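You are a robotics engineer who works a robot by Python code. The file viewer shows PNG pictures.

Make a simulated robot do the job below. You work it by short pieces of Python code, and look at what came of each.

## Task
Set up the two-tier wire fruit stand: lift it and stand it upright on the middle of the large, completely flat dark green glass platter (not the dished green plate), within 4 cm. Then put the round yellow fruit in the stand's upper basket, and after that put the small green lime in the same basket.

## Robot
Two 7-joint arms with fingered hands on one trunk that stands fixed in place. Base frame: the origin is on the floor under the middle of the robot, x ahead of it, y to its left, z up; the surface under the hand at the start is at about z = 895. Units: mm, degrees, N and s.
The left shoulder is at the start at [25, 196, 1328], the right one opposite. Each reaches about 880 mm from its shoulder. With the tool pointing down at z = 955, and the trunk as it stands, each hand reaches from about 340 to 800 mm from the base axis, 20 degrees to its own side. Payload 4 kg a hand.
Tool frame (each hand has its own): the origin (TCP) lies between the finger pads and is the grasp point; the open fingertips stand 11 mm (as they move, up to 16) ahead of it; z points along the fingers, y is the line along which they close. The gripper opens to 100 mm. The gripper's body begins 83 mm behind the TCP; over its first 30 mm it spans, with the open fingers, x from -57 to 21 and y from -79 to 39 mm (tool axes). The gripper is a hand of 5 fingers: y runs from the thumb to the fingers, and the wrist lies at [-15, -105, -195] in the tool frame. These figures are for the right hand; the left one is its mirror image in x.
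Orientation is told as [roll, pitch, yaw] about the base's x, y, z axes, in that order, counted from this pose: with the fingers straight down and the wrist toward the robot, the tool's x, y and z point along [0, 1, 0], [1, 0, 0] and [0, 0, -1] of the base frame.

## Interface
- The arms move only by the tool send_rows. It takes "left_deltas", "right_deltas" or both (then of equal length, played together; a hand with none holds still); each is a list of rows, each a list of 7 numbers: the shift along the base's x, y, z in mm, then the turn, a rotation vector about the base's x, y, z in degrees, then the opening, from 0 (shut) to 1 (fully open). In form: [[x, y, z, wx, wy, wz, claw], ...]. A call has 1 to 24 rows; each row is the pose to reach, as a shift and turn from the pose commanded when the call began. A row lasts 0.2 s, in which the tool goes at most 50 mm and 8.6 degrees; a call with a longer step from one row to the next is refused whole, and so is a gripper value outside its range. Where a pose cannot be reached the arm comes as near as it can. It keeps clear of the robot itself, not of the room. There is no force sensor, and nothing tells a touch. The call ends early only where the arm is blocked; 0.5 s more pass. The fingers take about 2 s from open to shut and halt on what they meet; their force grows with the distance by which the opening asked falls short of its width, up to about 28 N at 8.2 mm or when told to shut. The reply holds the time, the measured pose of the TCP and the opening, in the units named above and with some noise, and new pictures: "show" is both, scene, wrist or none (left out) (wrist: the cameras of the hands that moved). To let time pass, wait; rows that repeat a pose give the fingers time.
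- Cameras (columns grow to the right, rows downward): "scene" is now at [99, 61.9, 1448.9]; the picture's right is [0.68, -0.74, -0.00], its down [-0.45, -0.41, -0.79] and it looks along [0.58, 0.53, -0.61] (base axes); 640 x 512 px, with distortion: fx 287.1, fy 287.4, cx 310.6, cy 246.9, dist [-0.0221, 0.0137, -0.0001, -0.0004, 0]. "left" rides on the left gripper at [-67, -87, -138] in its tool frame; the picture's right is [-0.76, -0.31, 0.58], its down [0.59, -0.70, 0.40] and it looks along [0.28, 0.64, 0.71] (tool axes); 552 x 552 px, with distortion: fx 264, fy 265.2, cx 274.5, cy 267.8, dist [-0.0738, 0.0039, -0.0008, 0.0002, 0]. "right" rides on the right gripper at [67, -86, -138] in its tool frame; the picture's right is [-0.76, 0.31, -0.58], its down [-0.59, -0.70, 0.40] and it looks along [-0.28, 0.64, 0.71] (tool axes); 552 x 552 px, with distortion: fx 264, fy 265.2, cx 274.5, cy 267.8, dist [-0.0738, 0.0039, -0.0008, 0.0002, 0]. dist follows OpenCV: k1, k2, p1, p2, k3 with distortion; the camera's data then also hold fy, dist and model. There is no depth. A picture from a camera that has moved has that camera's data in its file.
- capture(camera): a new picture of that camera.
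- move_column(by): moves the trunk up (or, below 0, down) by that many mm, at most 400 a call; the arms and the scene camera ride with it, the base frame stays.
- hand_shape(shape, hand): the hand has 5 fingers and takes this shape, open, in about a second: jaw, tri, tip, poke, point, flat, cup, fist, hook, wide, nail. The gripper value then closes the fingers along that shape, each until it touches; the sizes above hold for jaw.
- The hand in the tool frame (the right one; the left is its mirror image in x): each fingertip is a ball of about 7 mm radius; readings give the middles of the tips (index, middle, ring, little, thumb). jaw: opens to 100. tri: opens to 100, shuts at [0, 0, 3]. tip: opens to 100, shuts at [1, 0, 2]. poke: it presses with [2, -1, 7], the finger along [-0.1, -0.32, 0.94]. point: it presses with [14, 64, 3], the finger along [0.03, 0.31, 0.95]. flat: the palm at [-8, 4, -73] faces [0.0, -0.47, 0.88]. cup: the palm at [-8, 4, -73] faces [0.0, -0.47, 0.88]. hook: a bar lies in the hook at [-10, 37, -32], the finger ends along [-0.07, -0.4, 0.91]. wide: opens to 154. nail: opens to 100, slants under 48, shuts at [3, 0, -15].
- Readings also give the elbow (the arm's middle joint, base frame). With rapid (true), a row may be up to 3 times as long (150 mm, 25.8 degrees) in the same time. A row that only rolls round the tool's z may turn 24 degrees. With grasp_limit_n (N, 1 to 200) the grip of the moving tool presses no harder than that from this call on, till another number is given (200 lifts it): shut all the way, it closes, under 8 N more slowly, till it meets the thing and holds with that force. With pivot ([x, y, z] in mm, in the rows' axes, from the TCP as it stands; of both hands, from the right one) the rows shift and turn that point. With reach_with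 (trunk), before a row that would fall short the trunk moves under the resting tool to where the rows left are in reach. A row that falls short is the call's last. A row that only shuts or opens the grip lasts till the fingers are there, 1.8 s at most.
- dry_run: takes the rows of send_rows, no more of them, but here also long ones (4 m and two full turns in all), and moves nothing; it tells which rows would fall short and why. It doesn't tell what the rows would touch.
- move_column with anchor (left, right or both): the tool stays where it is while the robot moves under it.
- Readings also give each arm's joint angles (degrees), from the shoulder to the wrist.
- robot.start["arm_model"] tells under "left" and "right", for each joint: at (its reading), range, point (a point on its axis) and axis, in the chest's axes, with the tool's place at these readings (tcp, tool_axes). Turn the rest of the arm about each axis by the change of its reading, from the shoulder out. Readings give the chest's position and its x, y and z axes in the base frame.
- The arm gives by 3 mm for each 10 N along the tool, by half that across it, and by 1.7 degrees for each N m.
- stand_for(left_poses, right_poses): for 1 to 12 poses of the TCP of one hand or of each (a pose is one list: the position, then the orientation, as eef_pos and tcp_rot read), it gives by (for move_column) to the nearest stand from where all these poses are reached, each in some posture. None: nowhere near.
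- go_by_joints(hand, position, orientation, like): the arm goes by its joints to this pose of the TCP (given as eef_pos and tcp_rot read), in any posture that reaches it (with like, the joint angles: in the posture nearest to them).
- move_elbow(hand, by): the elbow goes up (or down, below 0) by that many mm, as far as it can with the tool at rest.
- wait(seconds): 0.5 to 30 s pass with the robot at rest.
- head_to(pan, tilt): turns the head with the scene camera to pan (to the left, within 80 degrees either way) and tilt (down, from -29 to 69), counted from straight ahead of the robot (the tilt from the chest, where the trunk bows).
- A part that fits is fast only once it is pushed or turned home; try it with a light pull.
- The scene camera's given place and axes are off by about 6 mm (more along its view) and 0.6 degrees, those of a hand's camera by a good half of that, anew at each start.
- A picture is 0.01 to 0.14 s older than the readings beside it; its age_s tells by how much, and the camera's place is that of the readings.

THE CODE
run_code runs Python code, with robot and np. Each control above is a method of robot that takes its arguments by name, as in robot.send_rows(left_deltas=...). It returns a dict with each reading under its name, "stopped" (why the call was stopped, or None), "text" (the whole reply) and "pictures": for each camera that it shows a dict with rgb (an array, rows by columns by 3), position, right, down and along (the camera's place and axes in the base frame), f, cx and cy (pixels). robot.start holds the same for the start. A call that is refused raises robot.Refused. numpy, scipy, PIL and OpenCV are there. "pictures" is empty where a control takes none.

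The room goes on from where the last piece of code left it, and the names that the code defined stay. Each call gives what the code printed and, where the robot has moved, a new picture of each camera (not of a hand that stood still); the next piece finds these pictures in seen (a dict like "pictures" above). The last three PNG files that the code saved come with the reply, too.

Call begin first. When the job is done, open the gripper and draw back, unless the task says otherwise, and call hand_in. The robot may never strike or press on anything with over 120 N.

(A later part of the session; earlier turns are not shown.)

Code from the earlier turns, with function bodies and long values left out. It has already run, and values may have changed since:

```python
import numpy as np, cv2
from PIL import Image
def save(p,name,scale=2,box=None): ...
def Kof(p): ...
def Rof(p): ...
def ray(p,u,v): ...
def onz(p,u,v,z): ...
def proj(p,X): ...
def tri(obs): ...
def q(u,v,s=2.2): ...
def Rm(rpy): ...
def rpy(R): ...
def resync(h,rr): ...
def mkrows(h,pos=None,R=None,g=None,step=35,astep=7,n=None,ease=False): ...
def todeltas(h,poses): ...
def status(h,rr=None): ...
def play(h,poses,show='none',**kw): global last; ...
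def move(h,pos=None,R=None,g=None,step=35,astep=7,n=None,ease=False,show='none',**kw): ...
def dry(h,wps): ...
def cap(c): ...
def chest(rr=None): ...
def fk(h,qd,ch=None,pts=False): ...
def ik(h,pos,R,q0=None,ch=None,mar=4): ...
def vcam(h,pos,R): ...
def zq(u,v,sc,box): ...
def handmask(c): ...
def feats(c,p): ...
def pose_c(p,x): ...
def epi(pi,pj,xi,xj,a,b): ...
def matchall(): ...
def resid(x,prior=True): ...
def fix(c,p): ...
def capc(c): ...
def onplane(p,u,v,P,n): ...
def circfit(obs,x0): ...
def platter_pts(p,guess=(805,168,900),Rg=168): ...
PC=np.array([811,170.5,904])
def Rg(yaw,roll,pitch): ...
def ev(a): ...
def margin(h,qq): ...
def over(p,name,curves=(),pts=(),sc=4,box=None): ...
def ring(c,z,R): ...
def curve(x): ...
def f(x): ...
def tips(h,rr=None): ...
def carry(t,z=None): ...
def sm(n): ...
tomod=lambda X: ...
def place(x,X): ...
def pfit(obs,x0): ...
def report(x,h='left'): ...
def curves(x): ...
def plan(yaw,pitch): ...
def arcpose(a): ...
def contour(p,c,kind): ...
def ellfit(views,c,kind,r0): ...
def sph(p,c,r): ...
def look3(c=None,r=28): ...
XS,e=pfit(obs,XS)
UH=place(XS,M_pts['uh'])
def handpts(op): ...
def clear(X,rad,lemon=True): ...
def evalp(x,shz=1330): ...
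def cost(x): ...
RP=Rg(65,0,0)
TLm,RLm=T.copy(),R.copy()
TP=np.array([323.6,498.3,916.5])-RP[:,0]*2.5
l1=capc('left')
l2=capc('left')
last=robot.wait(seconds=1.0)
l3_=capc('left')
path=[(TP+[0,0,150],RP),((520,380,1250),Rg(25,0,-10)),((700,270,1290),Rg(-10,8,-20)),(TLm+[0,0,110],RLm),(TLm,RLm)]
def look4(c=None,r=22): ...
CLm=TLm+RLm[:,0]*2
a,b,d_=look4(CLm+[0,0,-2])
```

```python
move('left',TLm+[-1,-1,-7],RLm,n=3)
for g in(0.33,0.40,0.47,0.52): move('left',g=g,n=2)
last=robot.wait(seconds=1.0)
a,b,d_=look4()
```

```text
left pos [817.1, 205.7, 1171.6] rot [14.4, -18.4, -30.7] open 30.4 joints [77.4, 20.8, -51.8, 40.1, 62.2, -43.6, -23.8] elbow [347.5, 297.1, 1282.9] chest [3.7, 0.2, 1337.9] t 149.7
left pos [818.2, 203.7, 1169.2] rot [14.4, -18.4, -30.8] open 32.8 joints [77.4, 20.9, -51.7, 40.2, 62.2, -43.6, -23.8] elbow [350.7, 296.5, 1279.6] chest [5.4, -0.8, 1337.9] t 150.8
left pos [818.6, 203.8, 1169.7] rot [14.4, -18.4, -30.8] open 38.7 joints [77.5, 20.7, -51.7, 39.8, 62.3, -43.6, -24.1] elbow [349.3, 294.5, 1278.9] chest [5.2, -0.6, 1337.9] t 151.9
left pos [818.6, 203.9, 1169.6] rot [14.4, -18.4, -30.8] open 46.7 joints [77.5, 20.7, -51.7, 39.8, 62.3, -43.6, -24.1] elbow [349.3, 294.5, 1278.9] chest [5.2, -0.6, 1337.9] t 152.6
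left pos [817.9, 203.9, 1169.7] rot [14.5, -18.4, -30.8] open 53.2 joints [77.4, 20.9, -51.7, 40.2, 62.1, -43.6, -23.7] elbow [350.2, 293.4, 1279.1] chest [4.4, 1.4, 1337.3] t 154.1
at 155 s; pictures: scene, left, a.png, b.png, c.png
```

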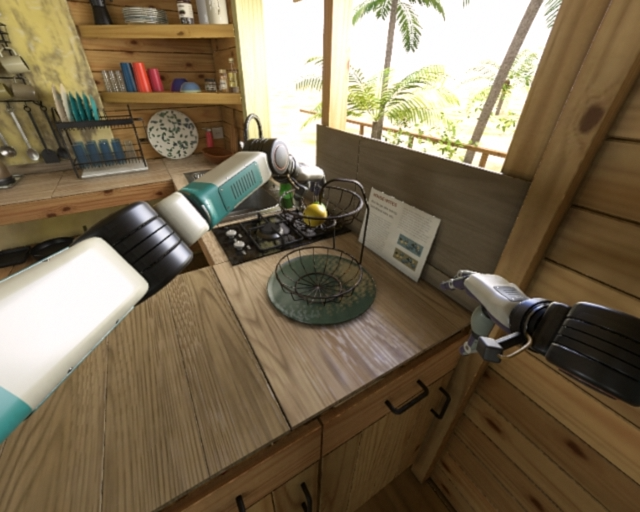

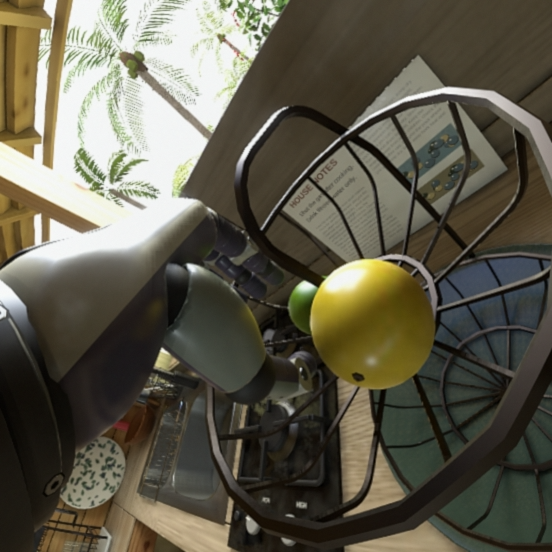

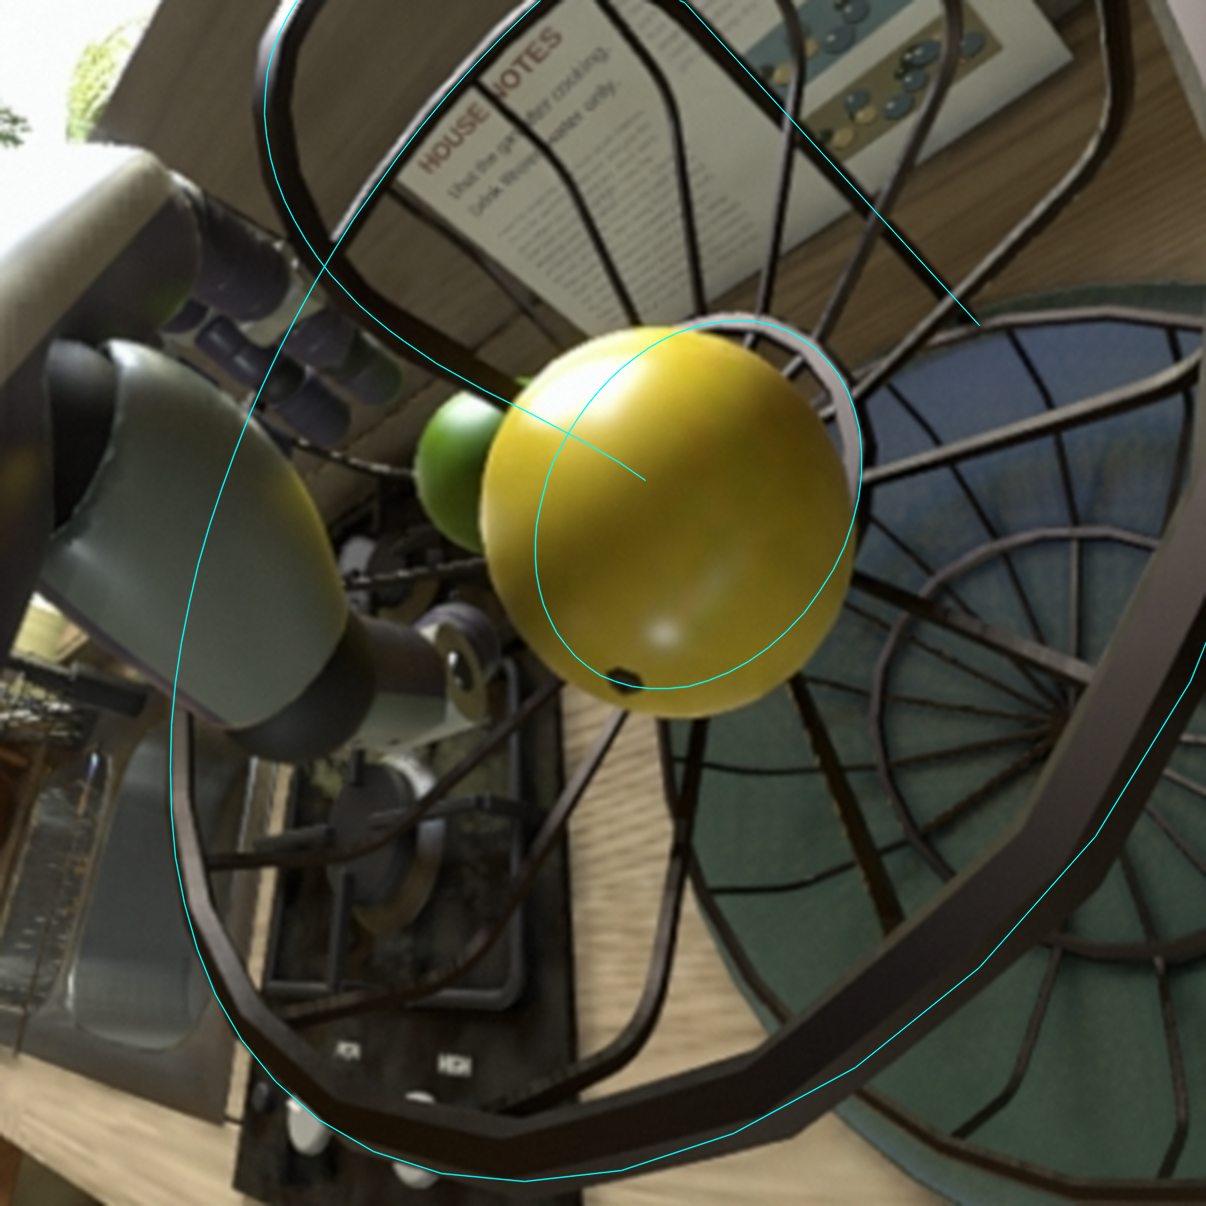

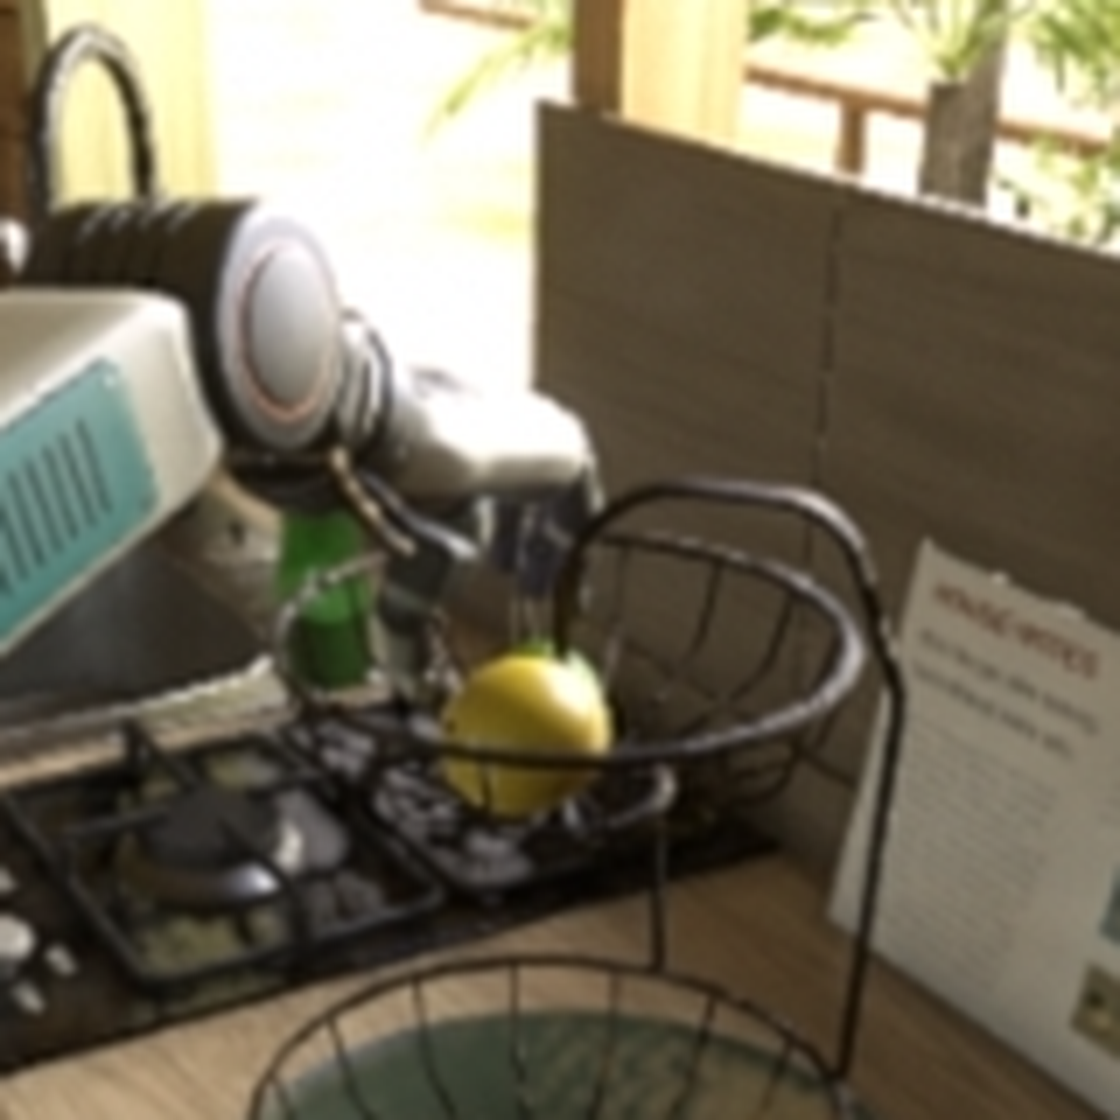

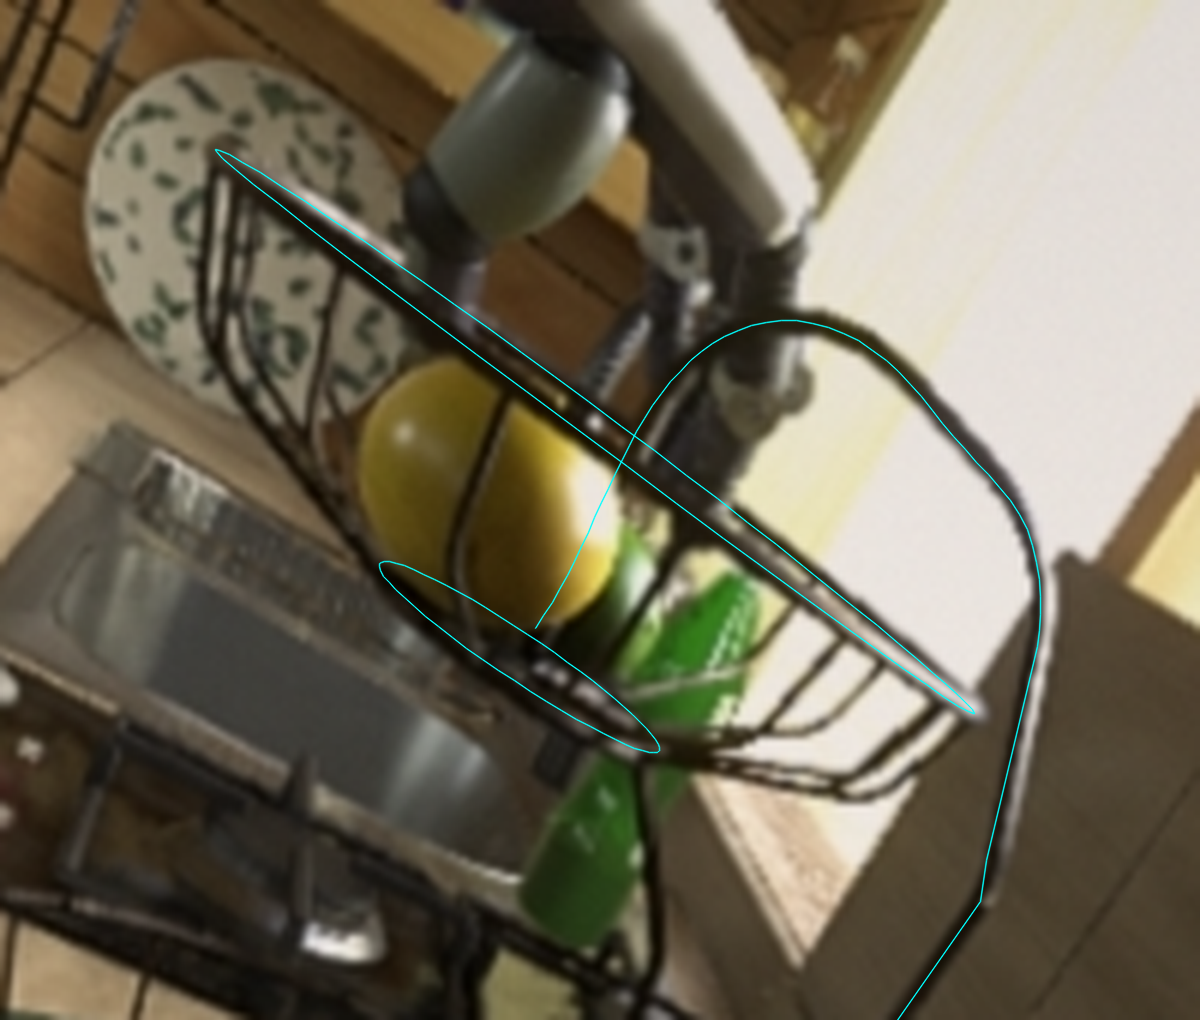

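```python
move('left',TLm+[0,0,35],RLm,n=6)
move('left',TLm+[-3,3,115],RLm,step=20)
move('left',(720,300,1320),Rg(0,0,-18),g=1.0,ease=True)
lt=capc('left')
move('left',(620,290,1310),Rg(15,0,-15),ease=True)
last=robot.wait(seconds=3)
lu=capc('left');su=capc('scene');ru=capc('right')
over(lt,'a.png',[],[],3.5,(220,100,552,460));over(lu,'b.png',curves(XS)+[ring(PC,903,167)],[PC],4,(252,110,552,420));over(ru,'c.png',curves(XS)+[ring(PC,903,167)],[PC],4,(0,0,300,300))
```

```text
left pos [818.4, 205.6, 1212.0] rot [14.6, -18.5, -30.8] open 53.2 joints [81.2, 20.5, -50.8, 39.5, 62.1, -47.5, -23.8] elbow [353.0, 295.4, 1302.2] chest [4.8, 1.4, 1337.2] t 157.4
left pos [816.7, 206.6, 1291.9] rot [14.4, -18.4, -30.7] open 53.2 joints [89.2, 18.6, -49.2, 35.0, 62.5, -54.0, -25.4] elbow [358.7, 282.9, 1348.1] chest [5.6, 0.1, 1338.4] t 159.1
left pos [722.0, 301.6, 1318.6] rot [-0.1, -18.1, 0.1] open 99.0 joints [81.7, 41.5, -48.8, 73.9, 49.9, -69.9, 22.6] elbow [296.9, 406.1, 1317.9] chest [4.2, 0.5, 1340.7] t 161.0
left pos [620.0, 291.3, 1310.7] rot [-0.1, -15.4, 14.9] open 99.0 joints [79.3, 50.2, -50.7, 100.6, 43.4, -89.9, 49.2] elbow [258.2, 444.2, 1311.0] chest [5.4, -0.4, 1336.0] t 162.5
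at 165 s; pictures: scene, left, a.png, b.png, c.png
```

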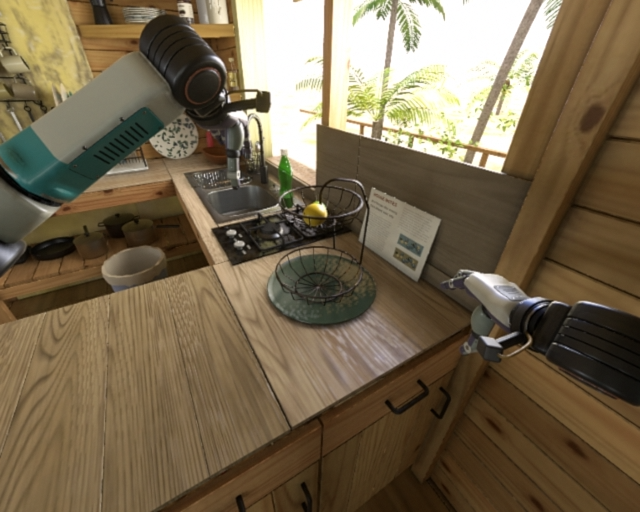

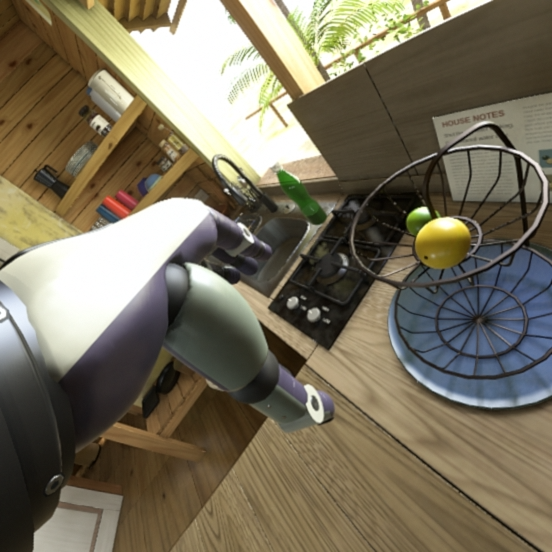

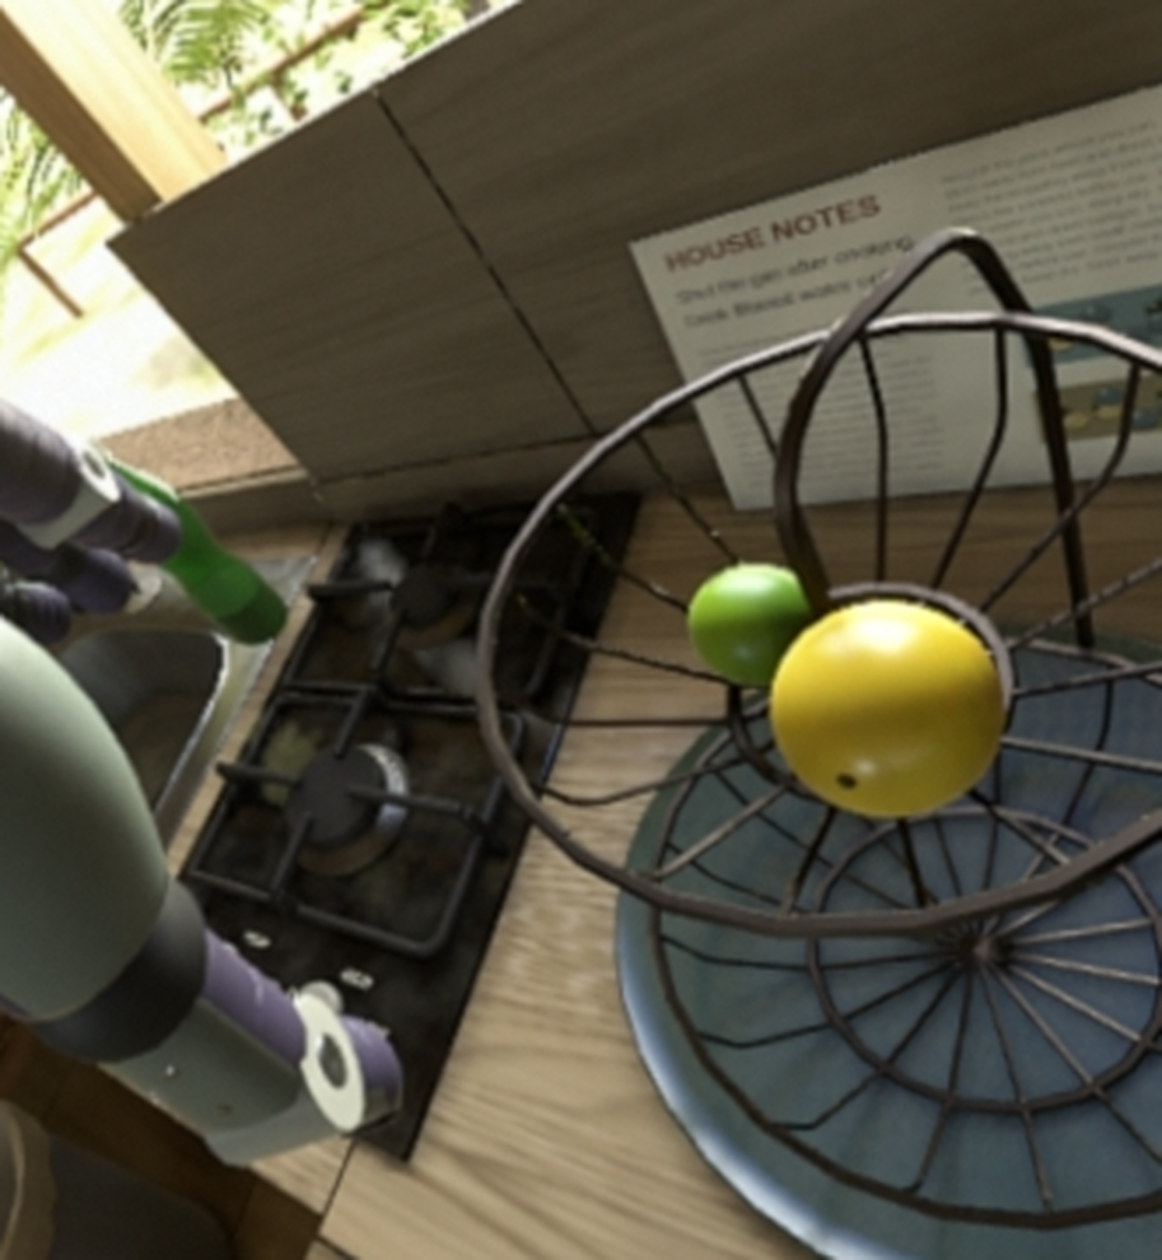

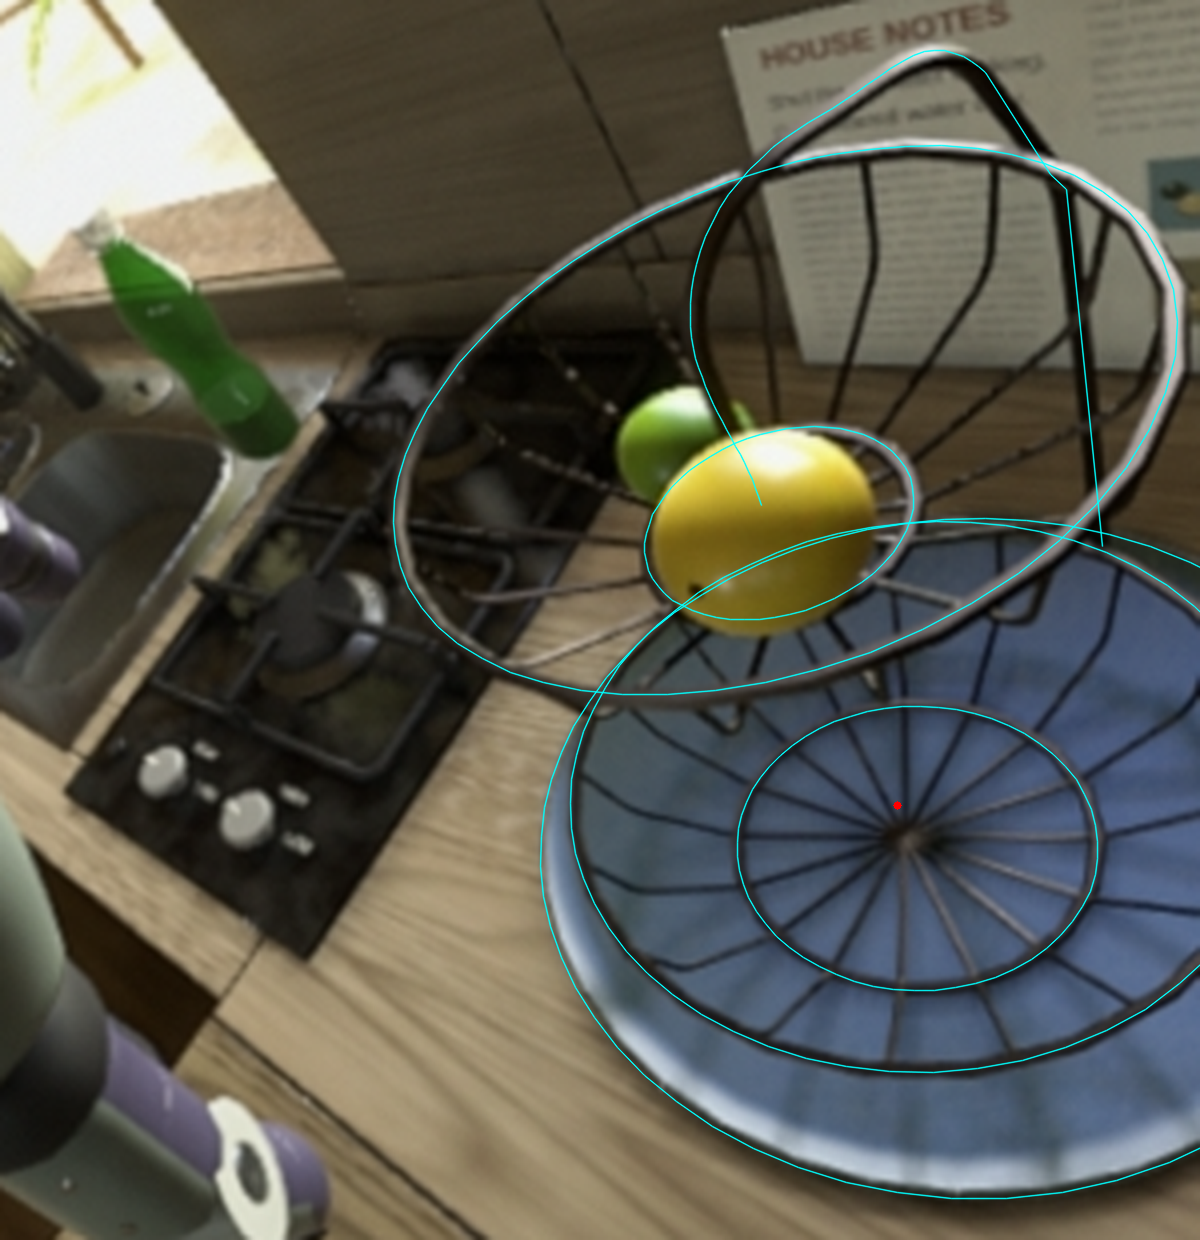

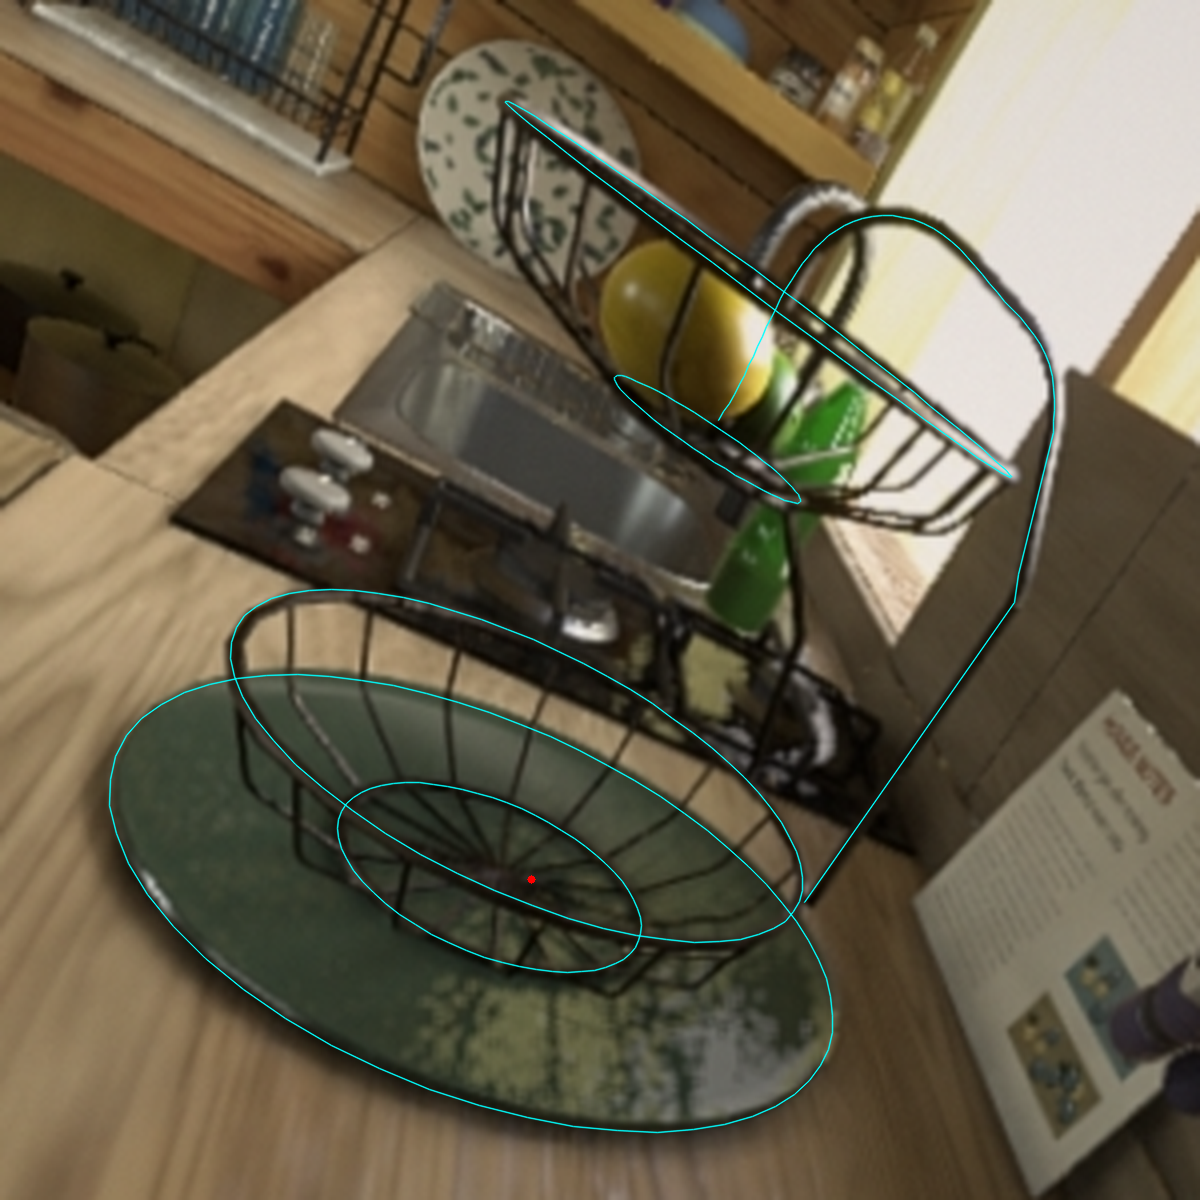

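```python
move('left',(500,400,1270),Rg(20,0,-12),ease=True)
last=robot.wait(seconds=2)
lv=capc('left');sv=capc('scene')
print('lime rel hub',tri([(lt,*zq(752,624,3.5,(220,100))),(lu,*zq(683,448,4,(252,110)))])[0]-UH)
print('yellow rel hub',tri([(lt,*zq(888,708,3.5,(220,100))),(lu,*zq(763,532,4,(252,110)))])[0]-UH)
over(sv,'b.png',curves(XS)+[ring(PC,903,167)],[PC],6,(250,160,400,340))
```

```text
left pos [499.8, 401.2, 1269.0] rot [0.1, -12.2, 20.1] open 99.0 joints [68.5, 78.9, -45.9, 118.7, 56.0, -83.3, 54.0] elbow [111.9, 530.7, 1321.8] chest [5.3, 0.4, 1331.9] t 167.4
lime rel hub [33.4 13.1 13.5]
yellow rel hub [-28.5   5.9  26.2]
at 169 s; pictures: scene, left, b.png
```

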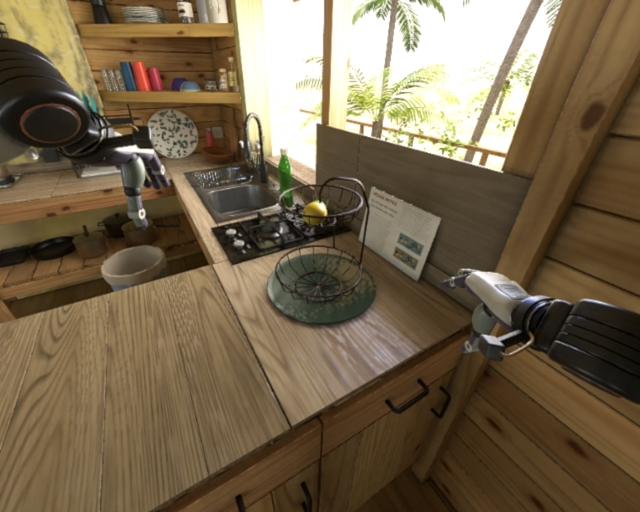

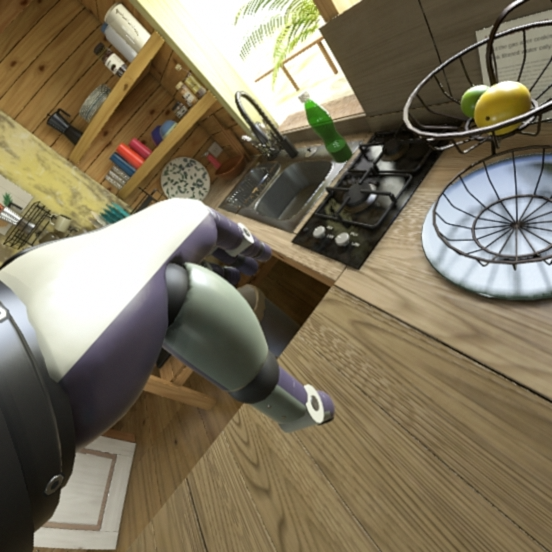

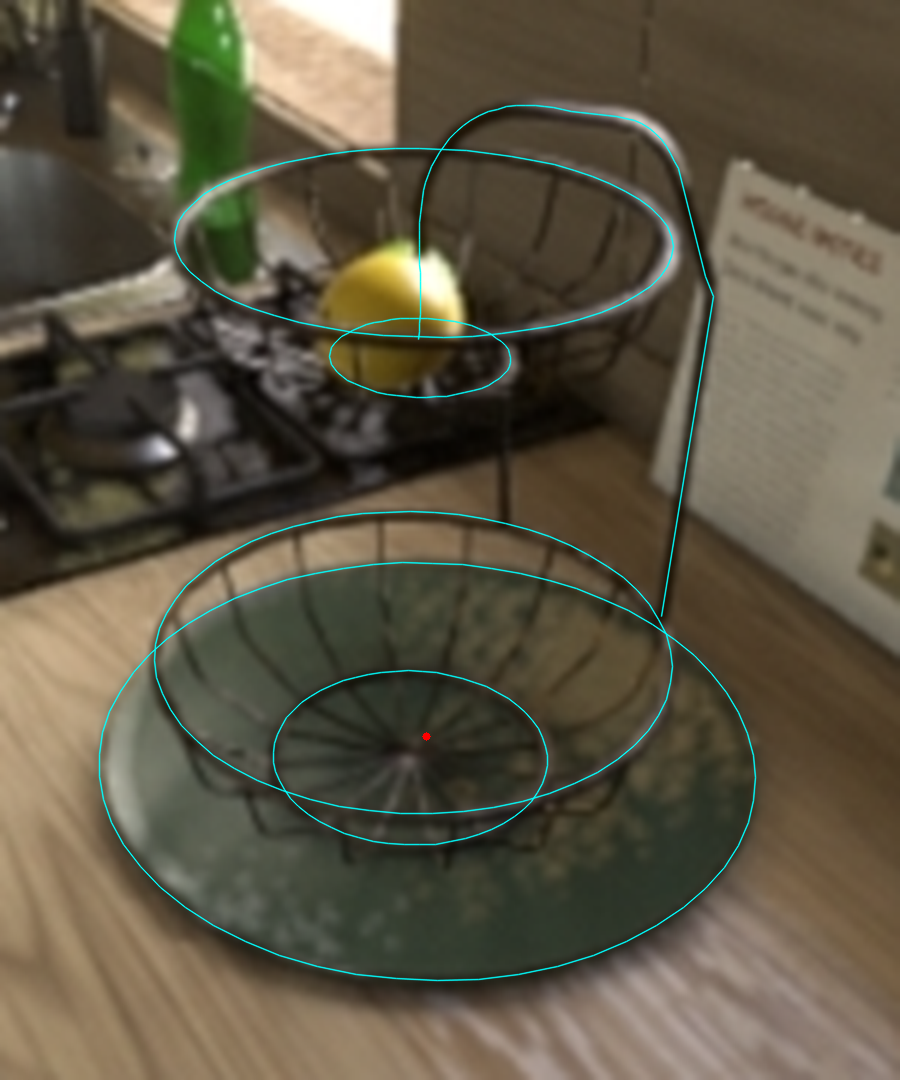

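Request:
hand_in()

```text
Handed in.
```

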